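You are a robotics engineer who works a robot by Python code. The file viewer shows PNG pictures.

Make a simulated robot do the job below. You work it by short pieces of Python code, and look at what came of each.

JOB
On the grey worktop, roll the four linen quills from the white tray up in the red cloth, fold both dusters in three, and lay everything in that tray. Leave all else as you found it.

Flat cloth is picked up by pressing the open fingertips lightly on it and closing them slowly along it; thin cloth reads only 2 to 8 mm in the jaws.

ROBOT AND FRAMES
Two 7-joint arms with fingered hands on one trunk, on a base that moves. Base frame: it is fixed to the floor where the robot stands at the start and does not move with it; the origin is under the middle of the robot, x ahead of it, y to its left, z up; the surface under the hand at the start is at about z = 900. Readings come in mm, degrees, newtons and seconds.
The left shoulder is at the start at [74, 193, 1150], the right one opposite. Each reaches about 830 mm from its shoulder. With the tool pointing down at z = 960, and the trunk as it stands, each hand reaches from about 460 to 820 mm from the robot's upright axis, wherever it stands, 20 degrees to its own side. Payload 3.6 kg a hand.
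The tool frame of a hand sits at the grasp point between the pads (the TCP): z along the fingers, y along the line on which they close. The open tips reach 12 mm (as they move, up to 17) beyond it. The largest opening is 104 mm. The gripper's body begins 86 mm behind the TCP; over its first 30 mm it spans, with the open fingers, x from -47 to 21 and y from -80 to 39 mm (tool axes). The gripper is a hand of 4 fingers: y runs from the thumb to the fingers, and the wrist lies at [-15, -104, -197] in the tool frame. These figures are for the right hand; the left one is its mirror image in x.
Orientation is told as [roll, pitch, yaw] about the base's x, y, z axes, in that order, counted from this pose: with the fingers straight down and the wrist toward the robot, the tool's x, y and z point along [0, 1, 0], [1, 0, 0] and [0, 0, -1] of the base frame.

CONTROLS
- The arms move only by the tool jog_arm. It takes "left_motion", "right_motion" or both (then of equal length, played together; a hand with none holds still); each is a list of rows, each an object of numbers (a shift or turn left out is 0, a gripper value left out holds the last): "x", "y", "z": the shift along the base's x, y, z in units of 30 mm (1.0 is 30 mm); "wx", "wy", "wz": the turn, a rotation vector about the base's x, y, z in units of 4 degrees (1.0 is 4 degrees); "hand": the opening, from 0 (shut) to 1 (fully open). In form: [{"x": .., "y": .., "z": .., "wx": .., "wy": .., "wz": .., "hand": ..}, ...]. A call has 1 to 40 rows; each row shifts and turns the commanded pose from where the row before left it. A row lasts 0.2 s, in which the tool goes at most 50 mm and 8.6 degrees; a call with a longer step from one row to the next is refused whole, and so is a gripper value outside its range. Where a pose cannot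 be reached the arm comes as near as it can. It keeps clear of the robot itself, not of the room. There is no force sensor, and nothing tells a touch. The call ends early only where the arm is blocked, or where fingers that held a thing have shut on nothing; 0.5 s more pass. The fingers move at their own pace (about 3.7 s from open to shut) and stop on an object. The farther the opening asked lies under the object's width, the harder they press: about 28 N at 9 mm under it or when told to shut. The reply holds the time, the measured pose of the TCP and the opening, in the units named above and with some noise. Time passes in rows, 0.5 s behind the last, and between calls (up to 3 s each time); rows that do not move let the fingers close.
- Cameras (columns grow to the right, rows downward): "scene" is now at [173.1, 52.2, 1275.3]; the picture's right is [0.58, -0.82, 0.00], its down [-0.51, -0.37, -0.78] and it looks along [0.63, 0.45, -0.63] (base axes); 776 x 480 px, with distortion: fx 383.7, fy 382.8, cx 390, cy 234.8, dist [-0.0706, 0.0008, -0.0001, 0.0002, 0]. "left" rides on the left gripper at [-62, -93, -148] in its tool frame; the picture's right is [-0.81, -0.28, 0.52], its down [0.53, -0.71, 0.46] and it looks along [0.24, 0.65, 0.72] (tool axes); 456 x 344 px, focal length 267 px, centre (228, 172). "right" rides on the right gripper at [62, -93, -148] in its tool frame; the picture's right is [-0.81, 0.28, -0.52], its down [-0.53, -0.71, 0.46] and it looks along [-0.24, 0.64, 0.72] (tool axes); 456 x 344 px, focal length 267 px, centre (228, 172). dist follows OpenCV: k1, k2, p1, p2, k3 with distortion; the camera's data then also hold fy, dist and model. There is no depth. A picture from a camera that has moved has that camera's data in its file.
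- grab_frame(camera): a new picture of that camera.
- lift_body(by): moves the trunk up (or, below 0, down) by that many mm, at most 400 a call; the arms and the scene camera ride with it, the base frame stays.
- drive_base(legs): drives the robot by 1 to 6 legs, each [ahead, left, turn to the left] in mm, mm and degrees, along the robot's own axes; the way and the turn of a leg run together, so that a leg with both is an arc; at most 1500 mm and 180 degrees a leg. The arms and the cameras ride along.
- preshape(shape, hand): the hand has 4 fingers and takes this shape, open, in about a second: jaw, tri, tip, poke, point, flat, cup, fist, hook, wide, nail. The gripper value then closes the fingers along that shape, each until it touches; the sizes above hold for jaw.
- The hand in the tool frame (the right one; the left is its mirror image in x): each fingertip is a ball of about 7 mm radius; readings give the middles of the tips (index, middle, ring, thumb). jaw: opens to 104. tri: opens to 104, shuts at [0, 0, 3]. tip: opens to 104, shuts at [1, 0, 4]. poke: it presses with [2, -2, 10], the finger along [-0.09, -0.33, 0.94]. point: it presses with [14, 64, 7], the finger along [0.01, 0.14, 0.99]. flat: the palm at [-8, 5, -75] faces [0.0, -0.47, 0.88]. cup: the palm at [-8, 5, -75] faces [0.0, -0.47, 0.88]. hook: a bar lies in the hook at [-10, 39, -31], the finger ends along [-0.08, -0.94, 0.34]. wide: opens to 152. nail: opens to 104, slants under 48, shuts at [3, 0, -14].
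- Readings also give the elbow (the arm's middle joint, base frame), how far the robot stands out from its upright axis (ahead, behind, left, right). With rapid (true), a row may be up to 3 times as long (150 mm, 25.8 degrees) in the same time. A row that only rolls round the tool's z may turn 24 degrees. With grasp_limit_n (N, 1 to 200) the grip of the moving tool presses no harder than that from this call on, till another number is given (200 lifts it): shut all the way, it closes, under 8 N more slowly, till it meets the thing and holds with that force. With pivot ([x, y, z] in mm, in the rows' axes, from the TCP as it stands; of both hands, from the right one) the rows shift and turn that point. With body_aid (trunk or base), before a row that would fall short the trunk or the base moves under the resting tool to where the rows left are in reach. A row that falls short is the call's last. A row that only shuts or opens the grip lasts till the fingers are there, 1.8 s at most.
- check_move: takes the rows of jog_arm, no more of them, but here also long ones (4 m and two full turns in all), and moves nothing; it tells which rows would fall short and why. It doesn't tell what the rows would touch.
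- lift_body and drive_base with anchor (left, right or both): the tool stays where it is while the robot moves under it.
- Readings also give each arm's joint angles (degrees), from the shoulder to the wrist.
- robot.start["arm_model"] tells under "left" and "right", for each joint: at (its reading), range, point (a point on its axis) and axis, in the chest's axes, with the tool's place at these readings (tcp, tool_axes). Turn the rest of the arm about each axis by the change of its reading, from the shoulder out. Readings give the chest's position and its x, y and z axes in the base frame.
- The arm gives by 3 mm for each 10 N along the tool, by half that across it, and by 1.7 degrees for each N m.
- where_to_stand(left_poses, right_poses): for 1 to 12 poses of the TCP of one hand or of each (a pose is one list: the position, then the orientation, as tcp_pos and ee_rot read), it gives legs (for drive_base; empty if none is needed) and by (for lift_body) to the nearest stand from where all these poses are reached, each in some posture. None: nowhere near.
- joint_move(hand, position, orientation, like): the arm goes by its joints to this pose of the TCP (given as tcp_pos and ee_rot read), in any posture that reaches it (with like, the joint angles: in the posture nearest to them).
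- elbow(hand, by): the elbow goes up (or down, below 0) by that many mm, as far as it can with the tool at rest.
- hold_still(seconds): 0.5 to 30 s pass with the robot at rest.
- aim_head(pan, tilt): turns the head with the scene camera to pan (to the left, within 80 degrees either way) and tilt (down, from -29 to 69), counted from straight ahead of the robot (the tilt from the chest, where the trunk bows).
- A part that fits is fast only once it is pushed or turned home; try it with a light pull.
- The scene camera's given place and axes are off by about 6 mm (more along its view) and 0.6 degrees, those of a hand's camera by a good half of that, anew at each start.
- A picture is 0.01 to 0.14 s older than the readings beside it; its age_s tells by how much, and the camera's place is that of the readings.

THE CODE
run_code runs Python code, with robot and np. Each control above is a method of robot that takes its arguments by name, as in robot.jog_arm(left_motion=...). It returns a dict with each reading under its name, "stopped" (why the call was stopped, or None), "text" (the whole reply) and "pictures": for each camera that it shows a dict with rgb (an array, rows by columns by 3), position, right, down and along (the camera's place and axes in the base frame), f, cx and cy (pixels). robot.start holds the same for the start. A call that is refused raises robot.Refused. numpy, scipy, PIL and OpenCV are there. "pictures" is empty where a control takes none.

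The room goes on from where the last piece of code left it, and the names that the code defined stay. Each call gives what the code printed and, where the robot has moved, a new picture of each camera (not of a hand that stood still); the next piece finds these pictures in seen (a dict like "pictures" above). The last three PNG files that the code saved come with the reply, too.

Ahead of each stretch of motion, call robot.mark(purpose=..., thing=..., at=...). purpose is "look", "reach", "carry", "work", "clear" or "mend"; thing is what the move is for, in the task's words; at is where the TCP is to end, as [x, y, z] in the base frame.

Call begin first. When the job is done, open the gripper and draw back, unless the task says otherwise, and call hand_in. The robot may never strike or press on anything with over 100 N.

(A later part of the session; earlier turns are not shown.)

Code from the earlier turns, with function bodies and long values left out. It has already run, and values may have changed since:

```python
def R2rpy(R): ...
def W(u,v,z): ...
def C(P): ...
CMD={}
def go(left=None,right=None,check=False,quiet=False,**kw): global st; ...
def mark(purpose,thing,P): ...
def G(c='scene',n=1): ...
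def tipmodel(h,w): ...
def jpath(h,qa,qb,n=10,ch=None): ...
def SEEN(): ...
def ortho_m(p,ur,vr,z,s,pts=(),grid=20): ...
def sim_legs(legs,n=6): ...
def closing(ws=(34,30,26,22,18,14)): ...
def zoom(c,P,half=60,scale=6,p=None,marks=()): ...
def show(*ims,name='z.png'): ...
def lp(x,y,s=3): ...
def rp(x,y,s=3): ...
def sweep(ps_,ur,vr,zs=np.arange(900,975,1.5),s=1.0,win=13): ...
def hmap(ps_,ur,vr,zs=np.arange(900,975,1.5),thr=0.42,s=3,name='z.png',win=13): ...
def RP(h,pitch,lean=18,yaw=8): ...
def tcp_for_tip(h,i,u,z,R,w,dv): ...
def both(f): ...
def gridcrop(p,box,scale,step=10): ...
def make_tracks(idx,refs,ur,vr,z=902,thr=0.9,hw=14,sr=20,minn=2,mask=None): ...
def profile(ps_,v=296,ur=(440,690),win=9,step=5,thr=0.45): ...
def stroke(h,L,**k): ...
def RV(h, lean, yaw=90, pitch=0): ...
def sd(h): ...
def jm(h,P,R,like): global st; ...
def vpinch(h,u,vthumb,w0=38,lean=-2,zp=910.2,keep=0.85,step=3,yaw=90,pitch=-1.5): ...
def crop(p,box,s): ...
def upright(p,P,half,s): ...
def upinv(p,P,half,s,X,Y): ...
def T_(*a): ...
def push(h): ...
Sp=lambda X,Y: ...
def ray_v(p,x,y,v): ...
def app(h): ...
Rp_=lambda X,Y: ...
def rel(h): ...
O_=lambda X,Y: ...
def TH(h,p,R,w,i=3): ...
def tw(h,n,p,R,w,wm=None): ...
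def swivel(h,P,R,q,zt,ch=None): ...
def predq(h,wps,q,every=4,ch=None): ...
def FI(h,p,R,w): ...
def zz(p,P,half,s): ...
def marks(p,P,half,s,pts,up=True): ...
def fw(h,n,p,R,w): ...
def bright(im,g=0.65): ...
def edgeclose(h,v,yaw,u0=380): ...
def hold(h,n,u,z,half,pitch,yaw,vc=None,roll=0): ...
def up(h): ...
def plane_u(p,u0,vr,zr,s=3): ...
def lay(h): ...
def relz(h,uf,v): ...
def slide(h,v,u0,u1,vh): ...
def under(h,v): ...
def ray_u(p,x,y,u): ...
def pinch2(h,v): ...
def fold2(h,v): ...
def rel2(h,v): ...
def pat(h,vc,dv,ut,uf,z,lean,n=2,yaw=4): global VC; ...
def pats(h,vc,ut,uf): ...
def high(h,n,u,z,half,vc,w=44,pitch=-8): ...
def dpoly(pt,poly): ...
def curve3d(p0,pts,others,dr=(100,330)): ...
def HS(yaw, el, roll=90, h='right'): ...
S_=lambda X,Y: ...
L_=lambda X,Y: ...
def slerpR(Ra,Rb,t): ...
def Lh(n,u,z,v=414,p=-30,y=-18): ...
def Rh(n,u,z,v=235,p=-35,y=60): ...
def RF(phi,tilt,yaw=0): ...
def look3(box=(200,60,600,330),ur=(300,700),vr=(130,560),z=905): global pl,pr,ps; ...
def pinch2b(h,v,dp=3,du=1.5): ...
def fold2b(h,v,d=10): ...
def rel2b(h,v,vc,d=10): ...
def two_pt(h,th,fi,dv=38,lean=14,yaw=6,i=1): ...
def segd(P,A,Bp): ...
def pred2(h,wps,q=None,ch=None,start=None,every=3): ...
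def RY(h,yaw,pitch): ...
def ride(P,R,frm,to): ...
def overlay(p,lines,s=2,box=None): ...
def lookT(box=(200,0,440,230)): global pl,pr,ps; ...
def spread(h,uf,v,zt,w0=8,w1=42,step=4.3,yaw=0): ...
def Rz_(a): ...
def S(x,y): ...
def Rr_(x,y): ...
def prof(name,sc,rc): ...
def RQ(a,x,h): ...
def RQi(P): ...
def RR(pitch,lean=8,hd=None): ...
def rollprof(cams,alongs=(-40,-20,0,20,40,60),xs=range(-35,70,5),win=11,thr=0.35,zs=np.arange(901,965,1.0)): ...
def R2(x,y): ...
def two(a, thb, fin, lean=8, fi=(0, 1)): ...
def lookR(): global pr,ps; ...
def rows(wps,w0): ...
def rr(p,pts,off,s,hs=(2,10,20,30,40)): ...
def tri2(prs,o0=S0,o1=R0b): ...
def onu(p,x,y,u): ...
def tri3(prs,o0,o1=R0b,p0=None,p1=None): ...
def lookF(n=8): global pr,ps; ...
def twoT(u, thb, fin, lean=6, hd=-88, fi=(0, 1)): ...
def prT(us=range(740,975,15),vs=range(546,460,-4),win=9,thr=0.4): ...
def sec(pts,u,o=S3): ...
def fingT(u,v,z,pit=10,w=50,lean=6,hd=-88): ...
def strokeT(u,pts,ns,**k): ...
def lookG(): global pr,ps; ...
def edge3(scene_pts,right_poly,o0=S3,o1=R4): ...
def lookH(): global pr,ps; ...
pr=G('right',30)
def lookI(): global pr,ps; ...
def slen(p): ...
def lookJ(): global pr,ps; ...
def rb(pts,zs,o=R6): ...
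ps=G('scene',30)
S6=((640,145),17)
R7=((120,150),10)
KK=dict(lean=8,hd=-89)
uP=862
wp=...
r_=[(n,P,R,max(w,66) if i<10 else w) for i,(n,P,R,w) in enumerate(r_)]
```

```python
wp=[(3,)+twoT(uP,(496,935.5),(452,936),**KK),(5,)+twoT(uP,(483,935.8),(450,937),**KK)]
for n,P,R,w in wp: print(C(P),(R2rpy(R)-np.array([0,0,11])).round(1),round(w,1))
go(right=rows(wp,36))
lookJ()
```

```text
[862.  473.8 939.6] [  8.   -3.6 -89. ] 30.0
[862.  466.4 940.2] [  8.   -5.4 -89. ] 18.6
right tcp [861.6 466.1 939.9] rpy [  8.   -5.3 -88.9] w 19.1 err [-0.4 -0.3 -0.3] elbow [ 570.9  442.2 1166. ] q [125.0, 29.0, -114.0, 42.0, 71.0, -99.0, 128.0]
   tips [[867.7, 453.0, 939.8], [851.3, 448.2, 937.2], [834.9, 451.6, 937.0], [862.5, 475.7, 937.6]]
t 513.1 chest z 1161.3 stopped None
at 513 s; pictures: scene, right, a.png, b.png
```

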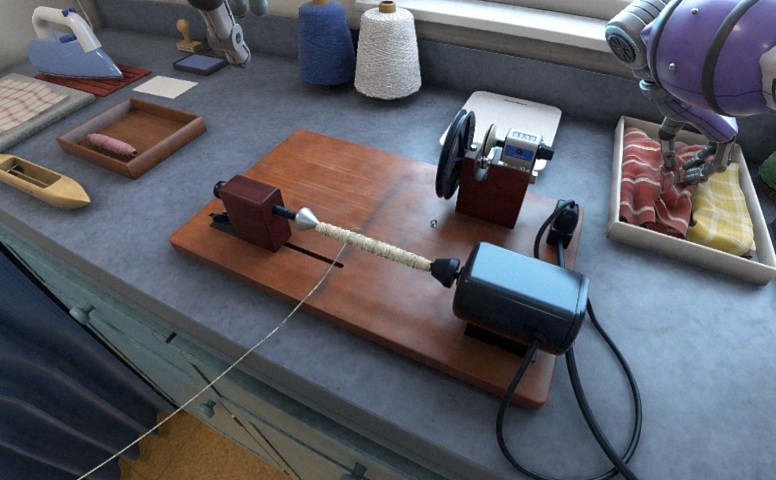

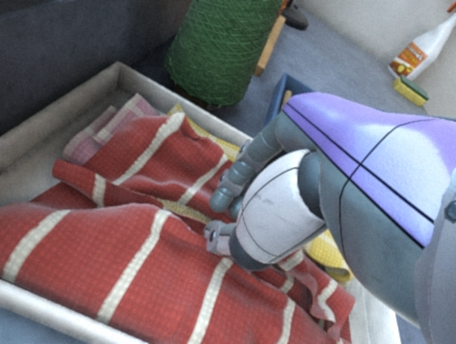

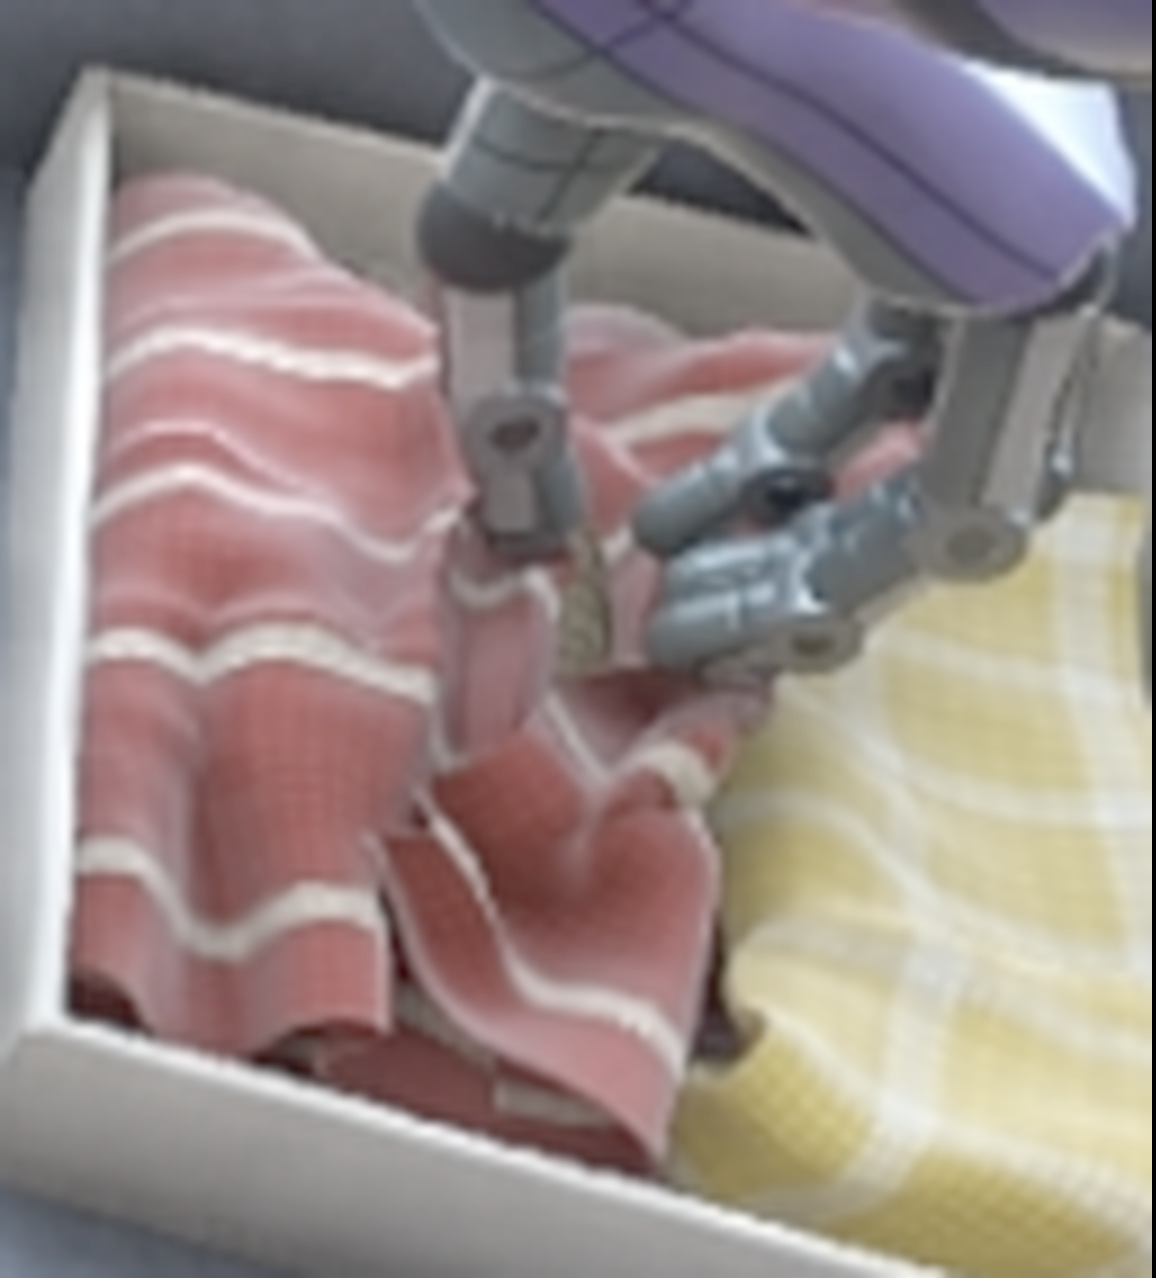

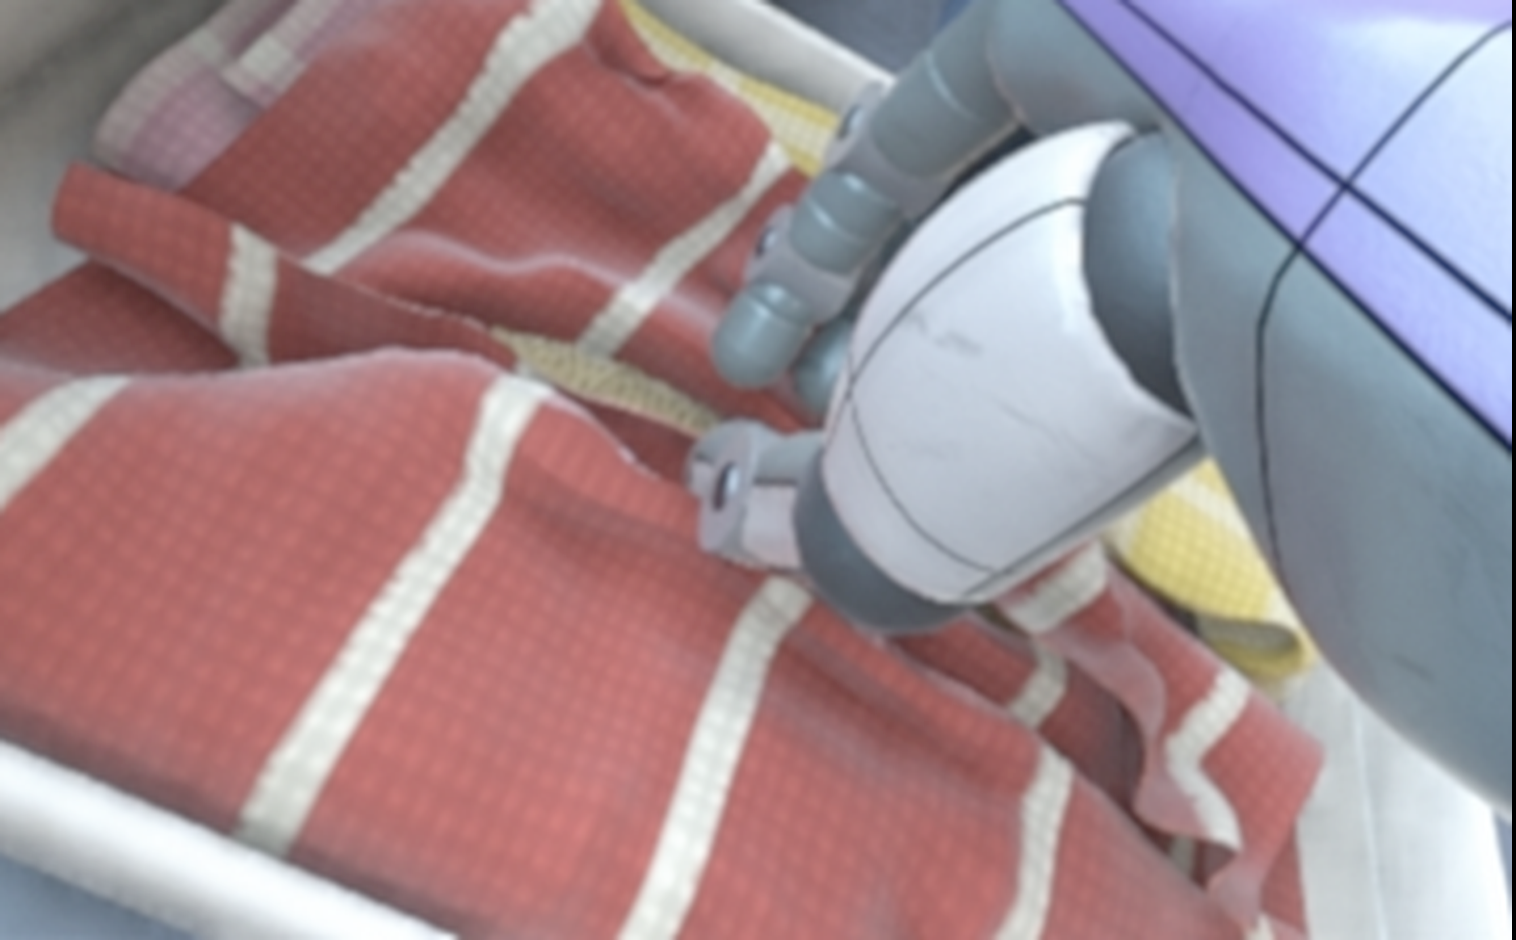

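```python
uP=858
wp=[(3,)+twoT(uP,(486,939),(448,937),**KK),(3,)+twoT(uP,(486,933.5),(448.5,931),**KK)]
for n,P,R,w in wp: print(C(P),(R2rpy(R)-np.array([0,0,11])).round(1),round(w,1))
go(right=[(n,P,R,24) for n,P,R,w in wp],grasp_limit_n=10)
lookJ()
```

```text
[858.  466.6 941.8] [  8.   -0.1 -89. ] 23.8
[858.  466.8 936. ] [  8.    0.7 -89. ] 23.4
right tcp [857.5 467.3 937.1] rpy [  7.8   0.6 -88.9] w 23.8 err [-0.5  0.5  1.1] elbow [ 570.2  417.9 1170. ] q [126.0, 33.0, -111.0, 47.0, 73.0, -97.0, 129.0]
   tips [[864.6, 448.1, 934.1], [846.9, 448.3, 931.3], [830.4, 446.6, 932.7], [857.4, 487.3, 934.4]]
t 514.7 chest z 1161.3 stopped None
at 515 s; pictures: scene, right, a.png, b.png
```

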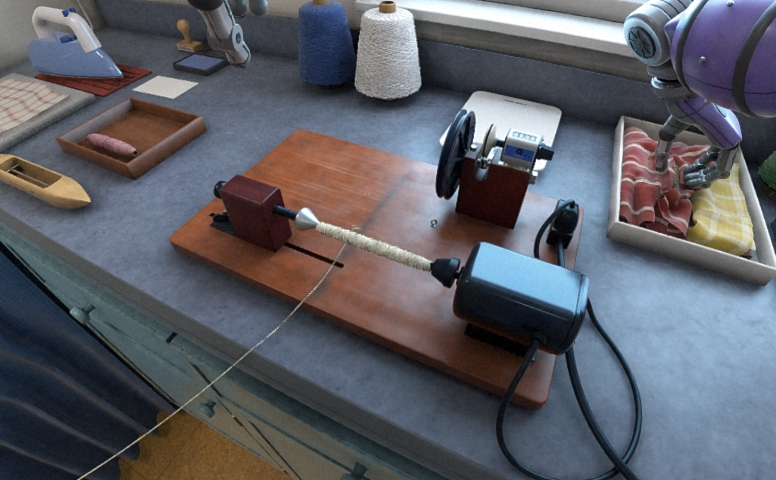

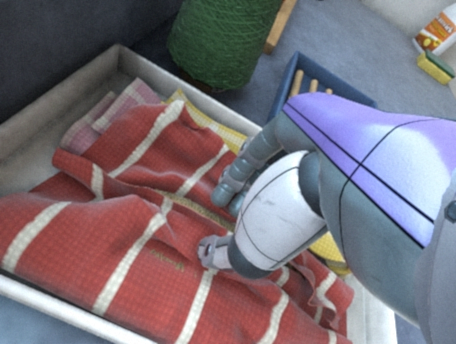

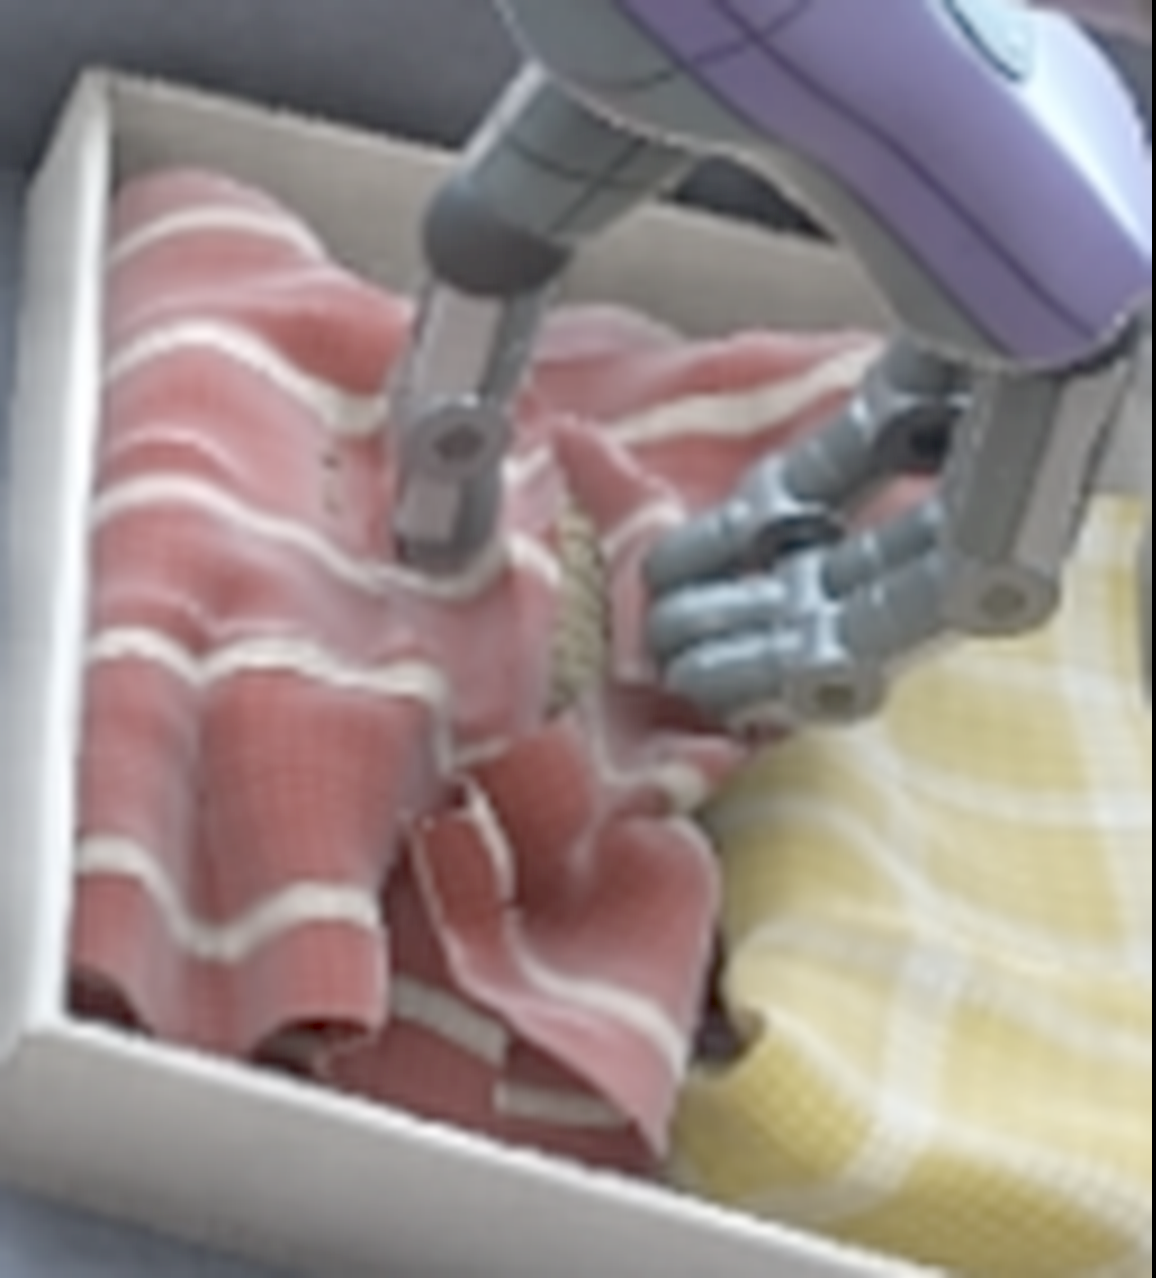

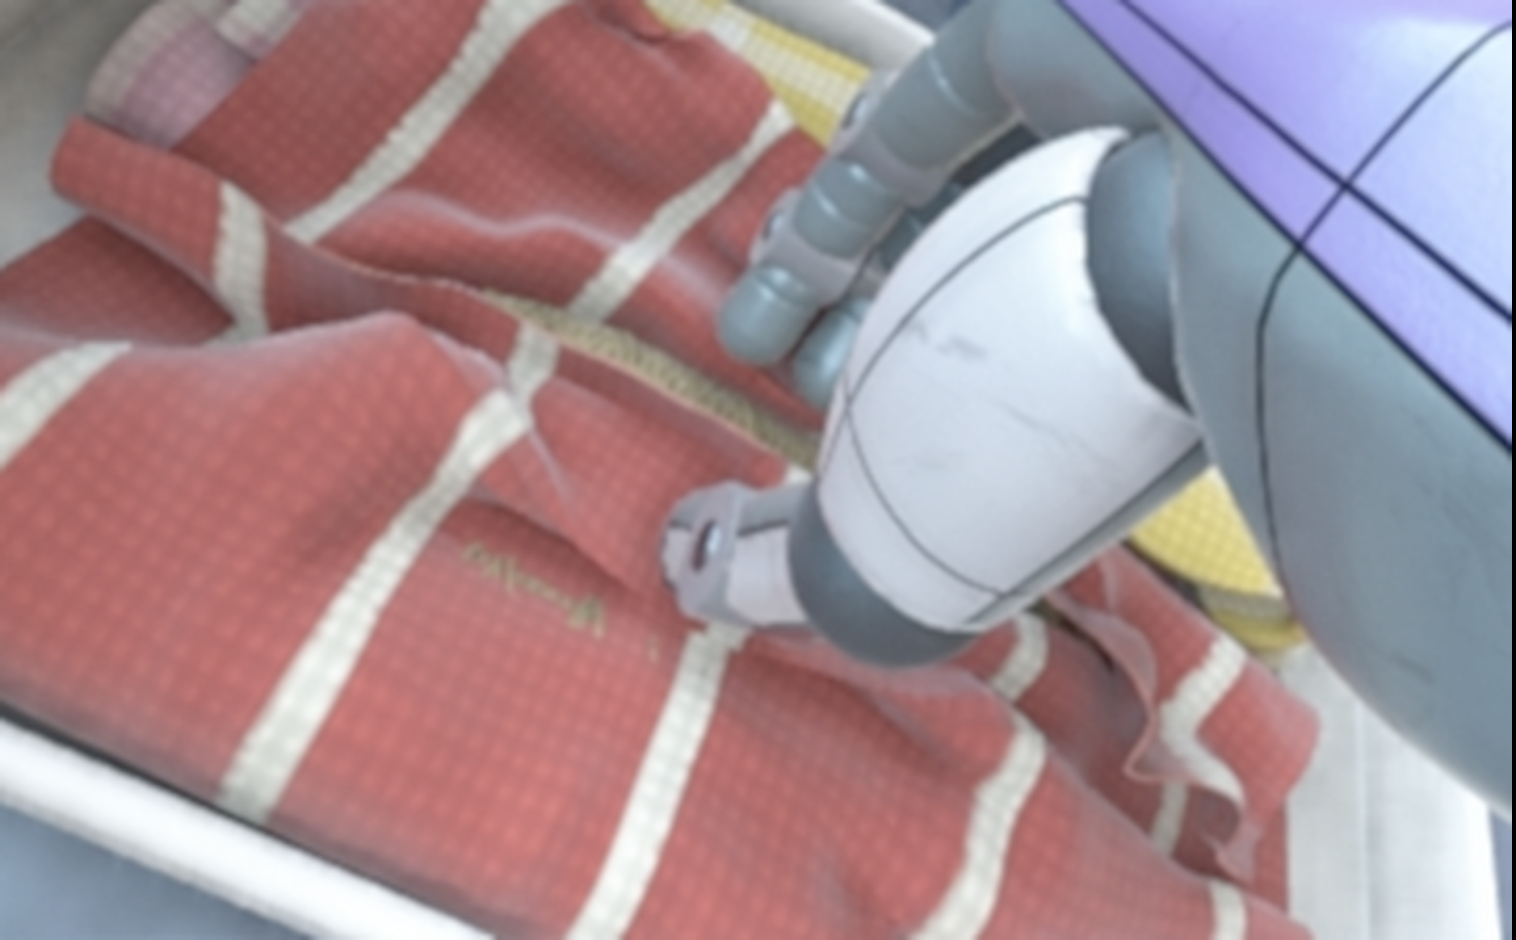

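```python
P0,R0c=CMD['right'];c0=C(P0)
wp=[(2,W(c0[0],c0[1]-2,c0[2]),R0c,17),(2,W(c0[0],c0[1]-5,c0[2]+0.8),R0c,11),(3,W(c0[0],c0[1]-7,c0[2]+2),R0c,0),(2,None,None,0)]
go(right=wp)
lookJ()
```

```text
right tcp [858.  459.9 938.5] rpy [  7.7   0.6 -88.8] w 0.0 err [0.  0.1 0.5] elbow [ 570.   411.8 1171. ] q [126.0, 34.0, -111.0, 48.0, 73.0, -97.0, 129.0]
   tips [[863.6, 456.1, 935.2], [847.9, 456.0, 932.4], [830.8, 454.9, 935.1], [857.4, 467.1, 934.5]]
t 517.3 chest z 1161.3 stopped None
at 518 s; pictures: scene, right, a.png, b.png
```

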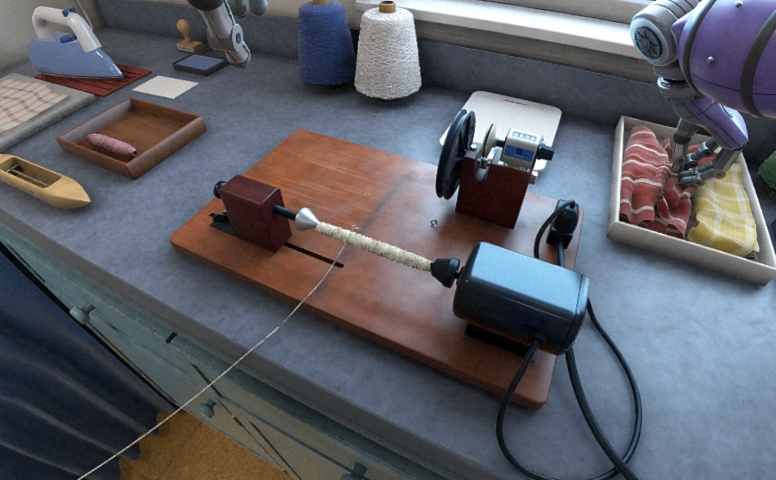

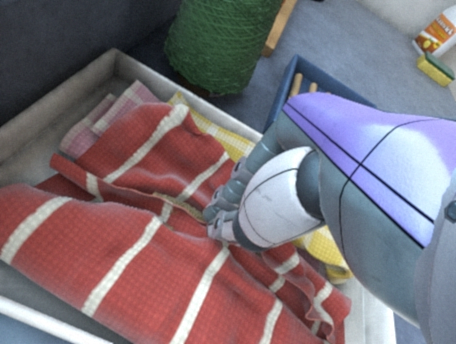

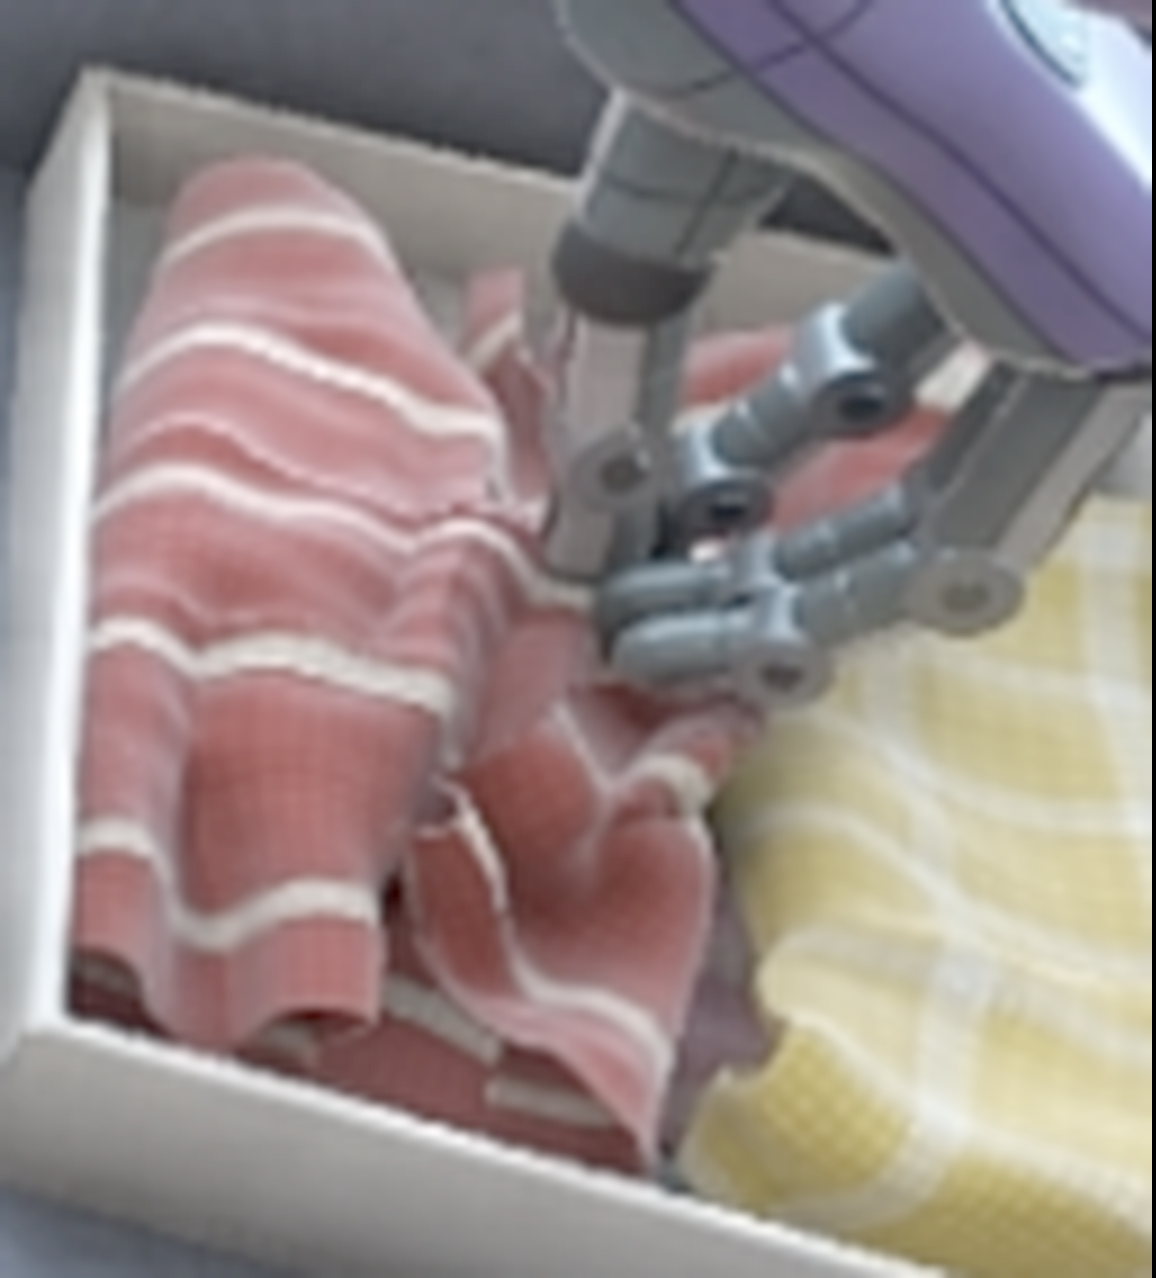

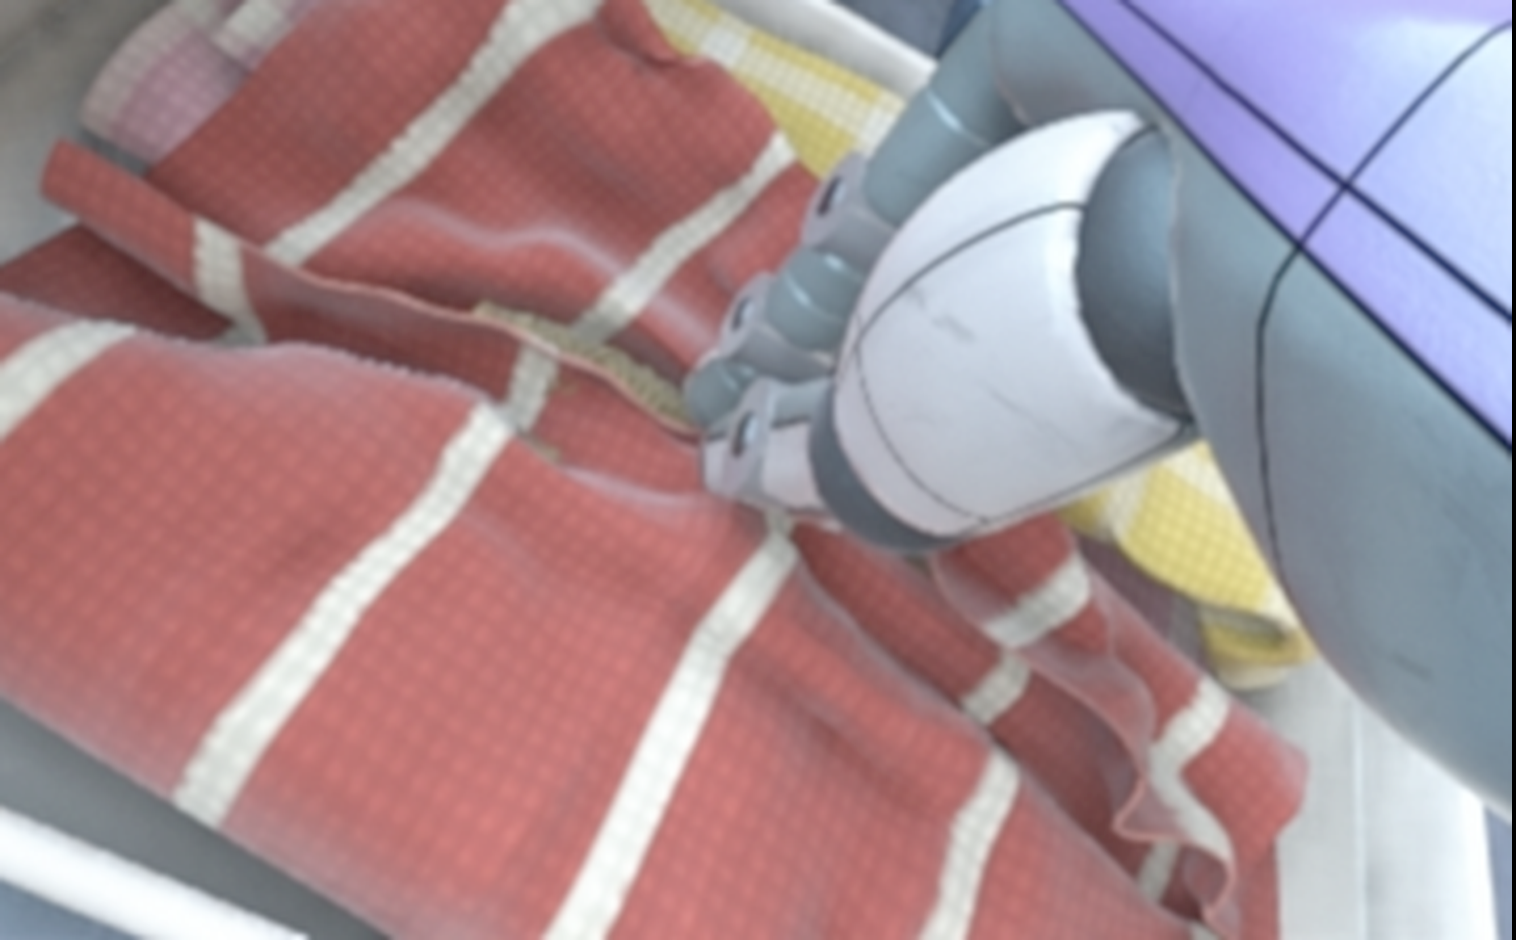

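```python
P0,R0c=CMD['right'];c0=C(P0)
go(right=[(3,W(c0[0],c0[1]-1,c0[2]+7),R0c,0),(4,W(c0[0],c0[1]-12,c0[2]+11),RR(-4,8,-89),0)])
lookJ()
```

```text
right tcp [857.7 447.5 948.7] rpy [  7.8  -4.  -89.3] w 0.0 err [-0.3 -0.3 -0.3] elbow [ 570.   416.9 1178. ] q [128.0, 33.0, -116.0, 47.0, 72.0, -99.0, 129.0]
   tips [[865.1, 442.1, 946.5], [847.2, 444.9, 943.8], [830.4, 442.6, 945.1], [856.9, 449.8, 945.9]]
t 520.0 chest z 1161.2 stopped None
at 520 s; pictures: scene, right, a.png, b.png
```

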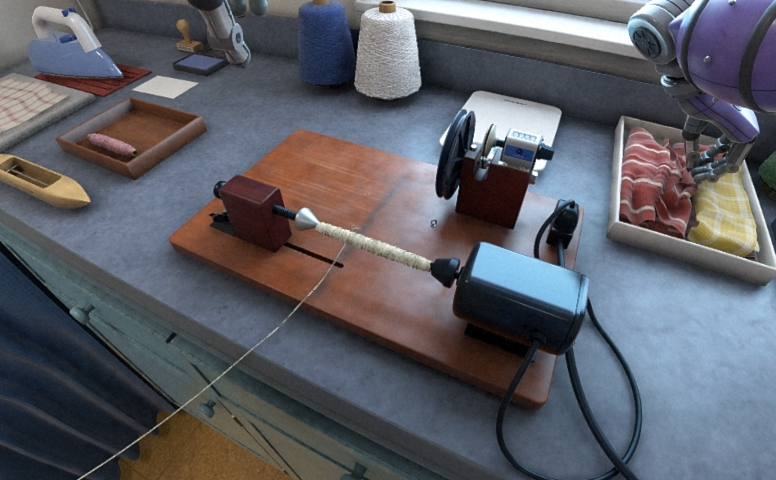

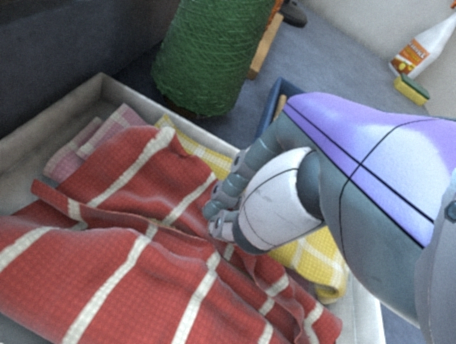

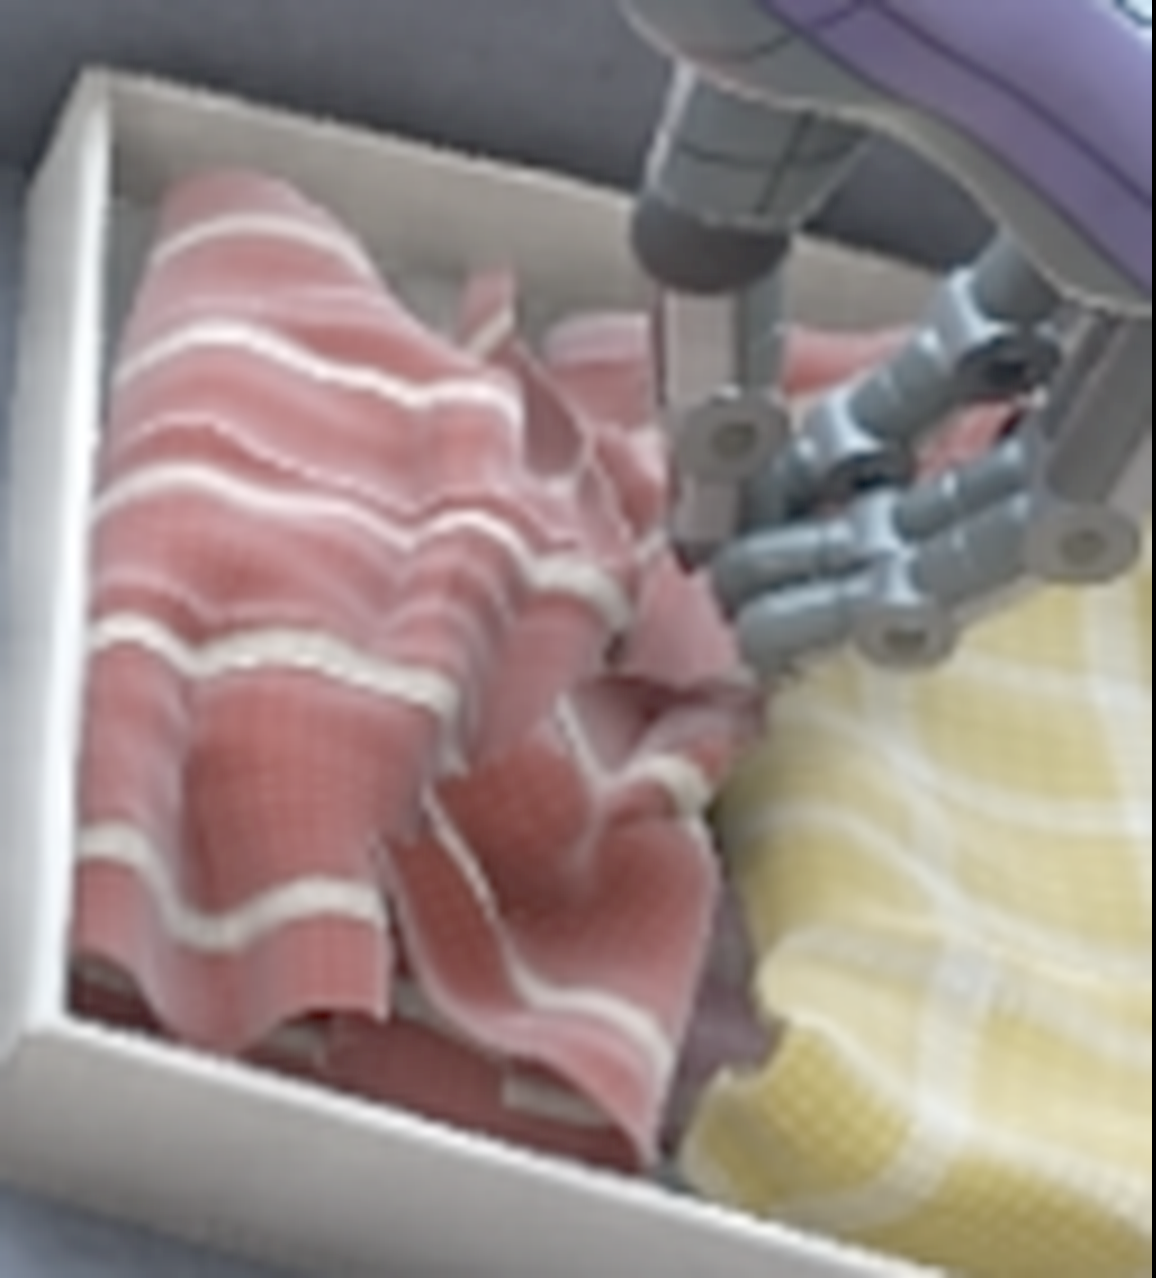

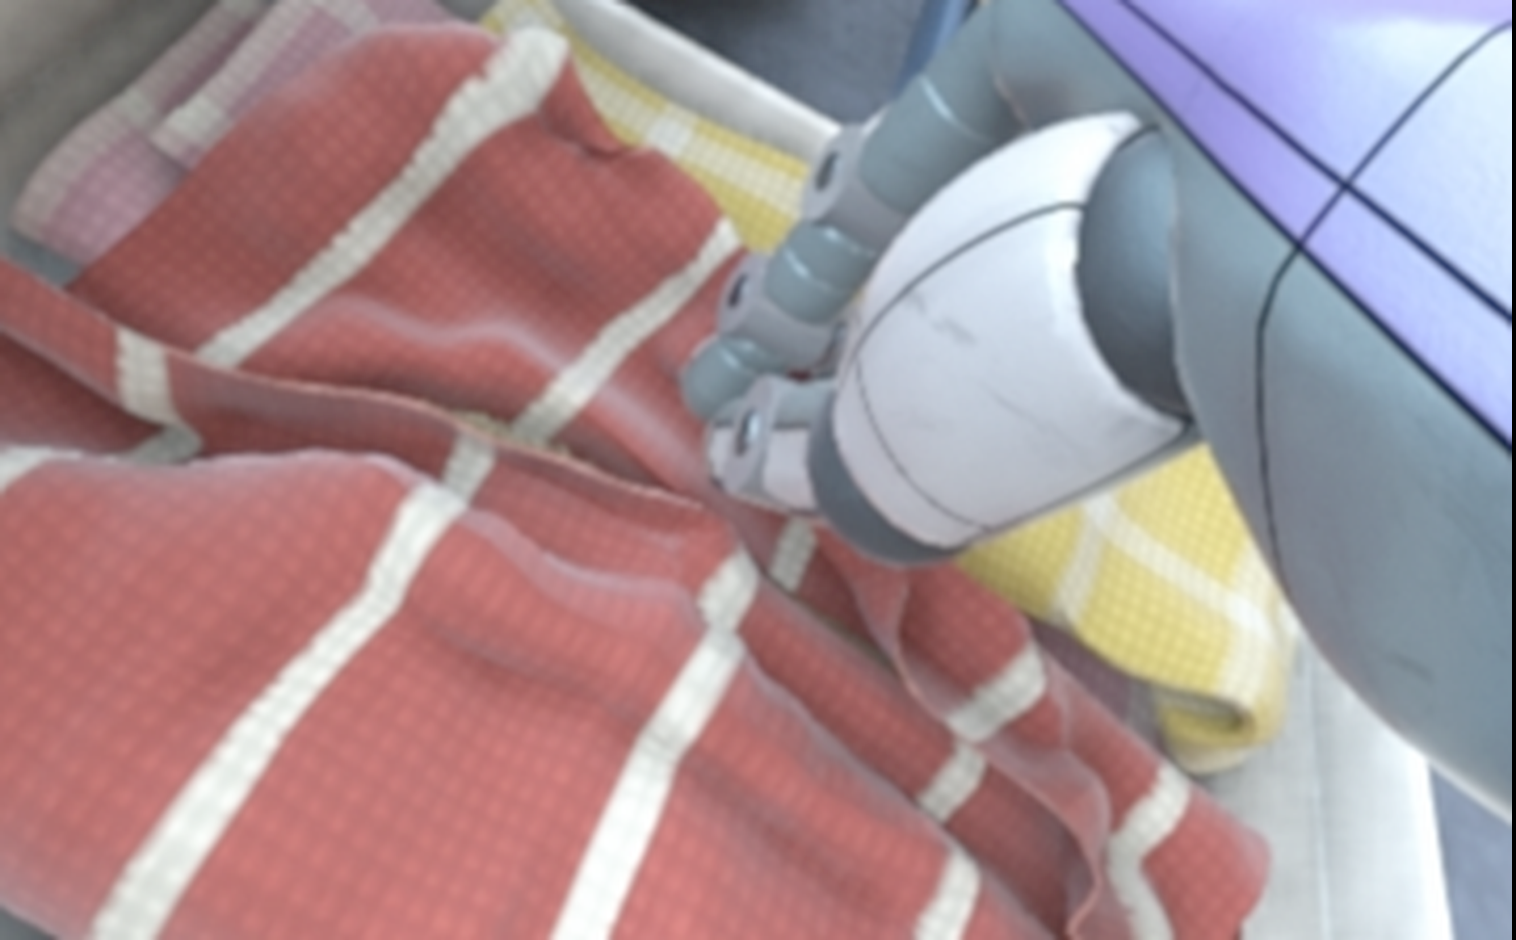

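```python
Ph=W(846,445,985)
mark('reach','red cloth roll',Ph)
go(right=[(6,Ph,RR(-4,7,-89),34)])
def lookK():
    global ps,pr
    ps=G('scene',25);pr=G('right',10)
    show(bright(np.array(crop(ps,(640,125,750,240),11)),0.65),name='a.png')
    show(bright(np.array(crop(pr,(40,100,400,344),4.2)),0.7),name='b.png')
S7=((640,125),11);R8=((40,100),4.2)
lookK()
```

```text
right tcp [846.4 445.8 984.8] rpy [  6.8  -4.  -89.2] w 35.0 err [ 0.4  0.8 -0.2] elbow [ 566.4  403.3 1197. ] q [132.0, 36.0, -114.0, 52.0, 72.0, -104.0, 128.0]
   tips [[854.3, 421.3, 983.1], [836.6, 422.1, 981.4], [819.2, 420.2, 982.4], [845.6, 471.0, 980.9]]
t 521.7 chest z 1161.2 stopped None
at 522 s; pictures: scene, right, a.png, b.png
```

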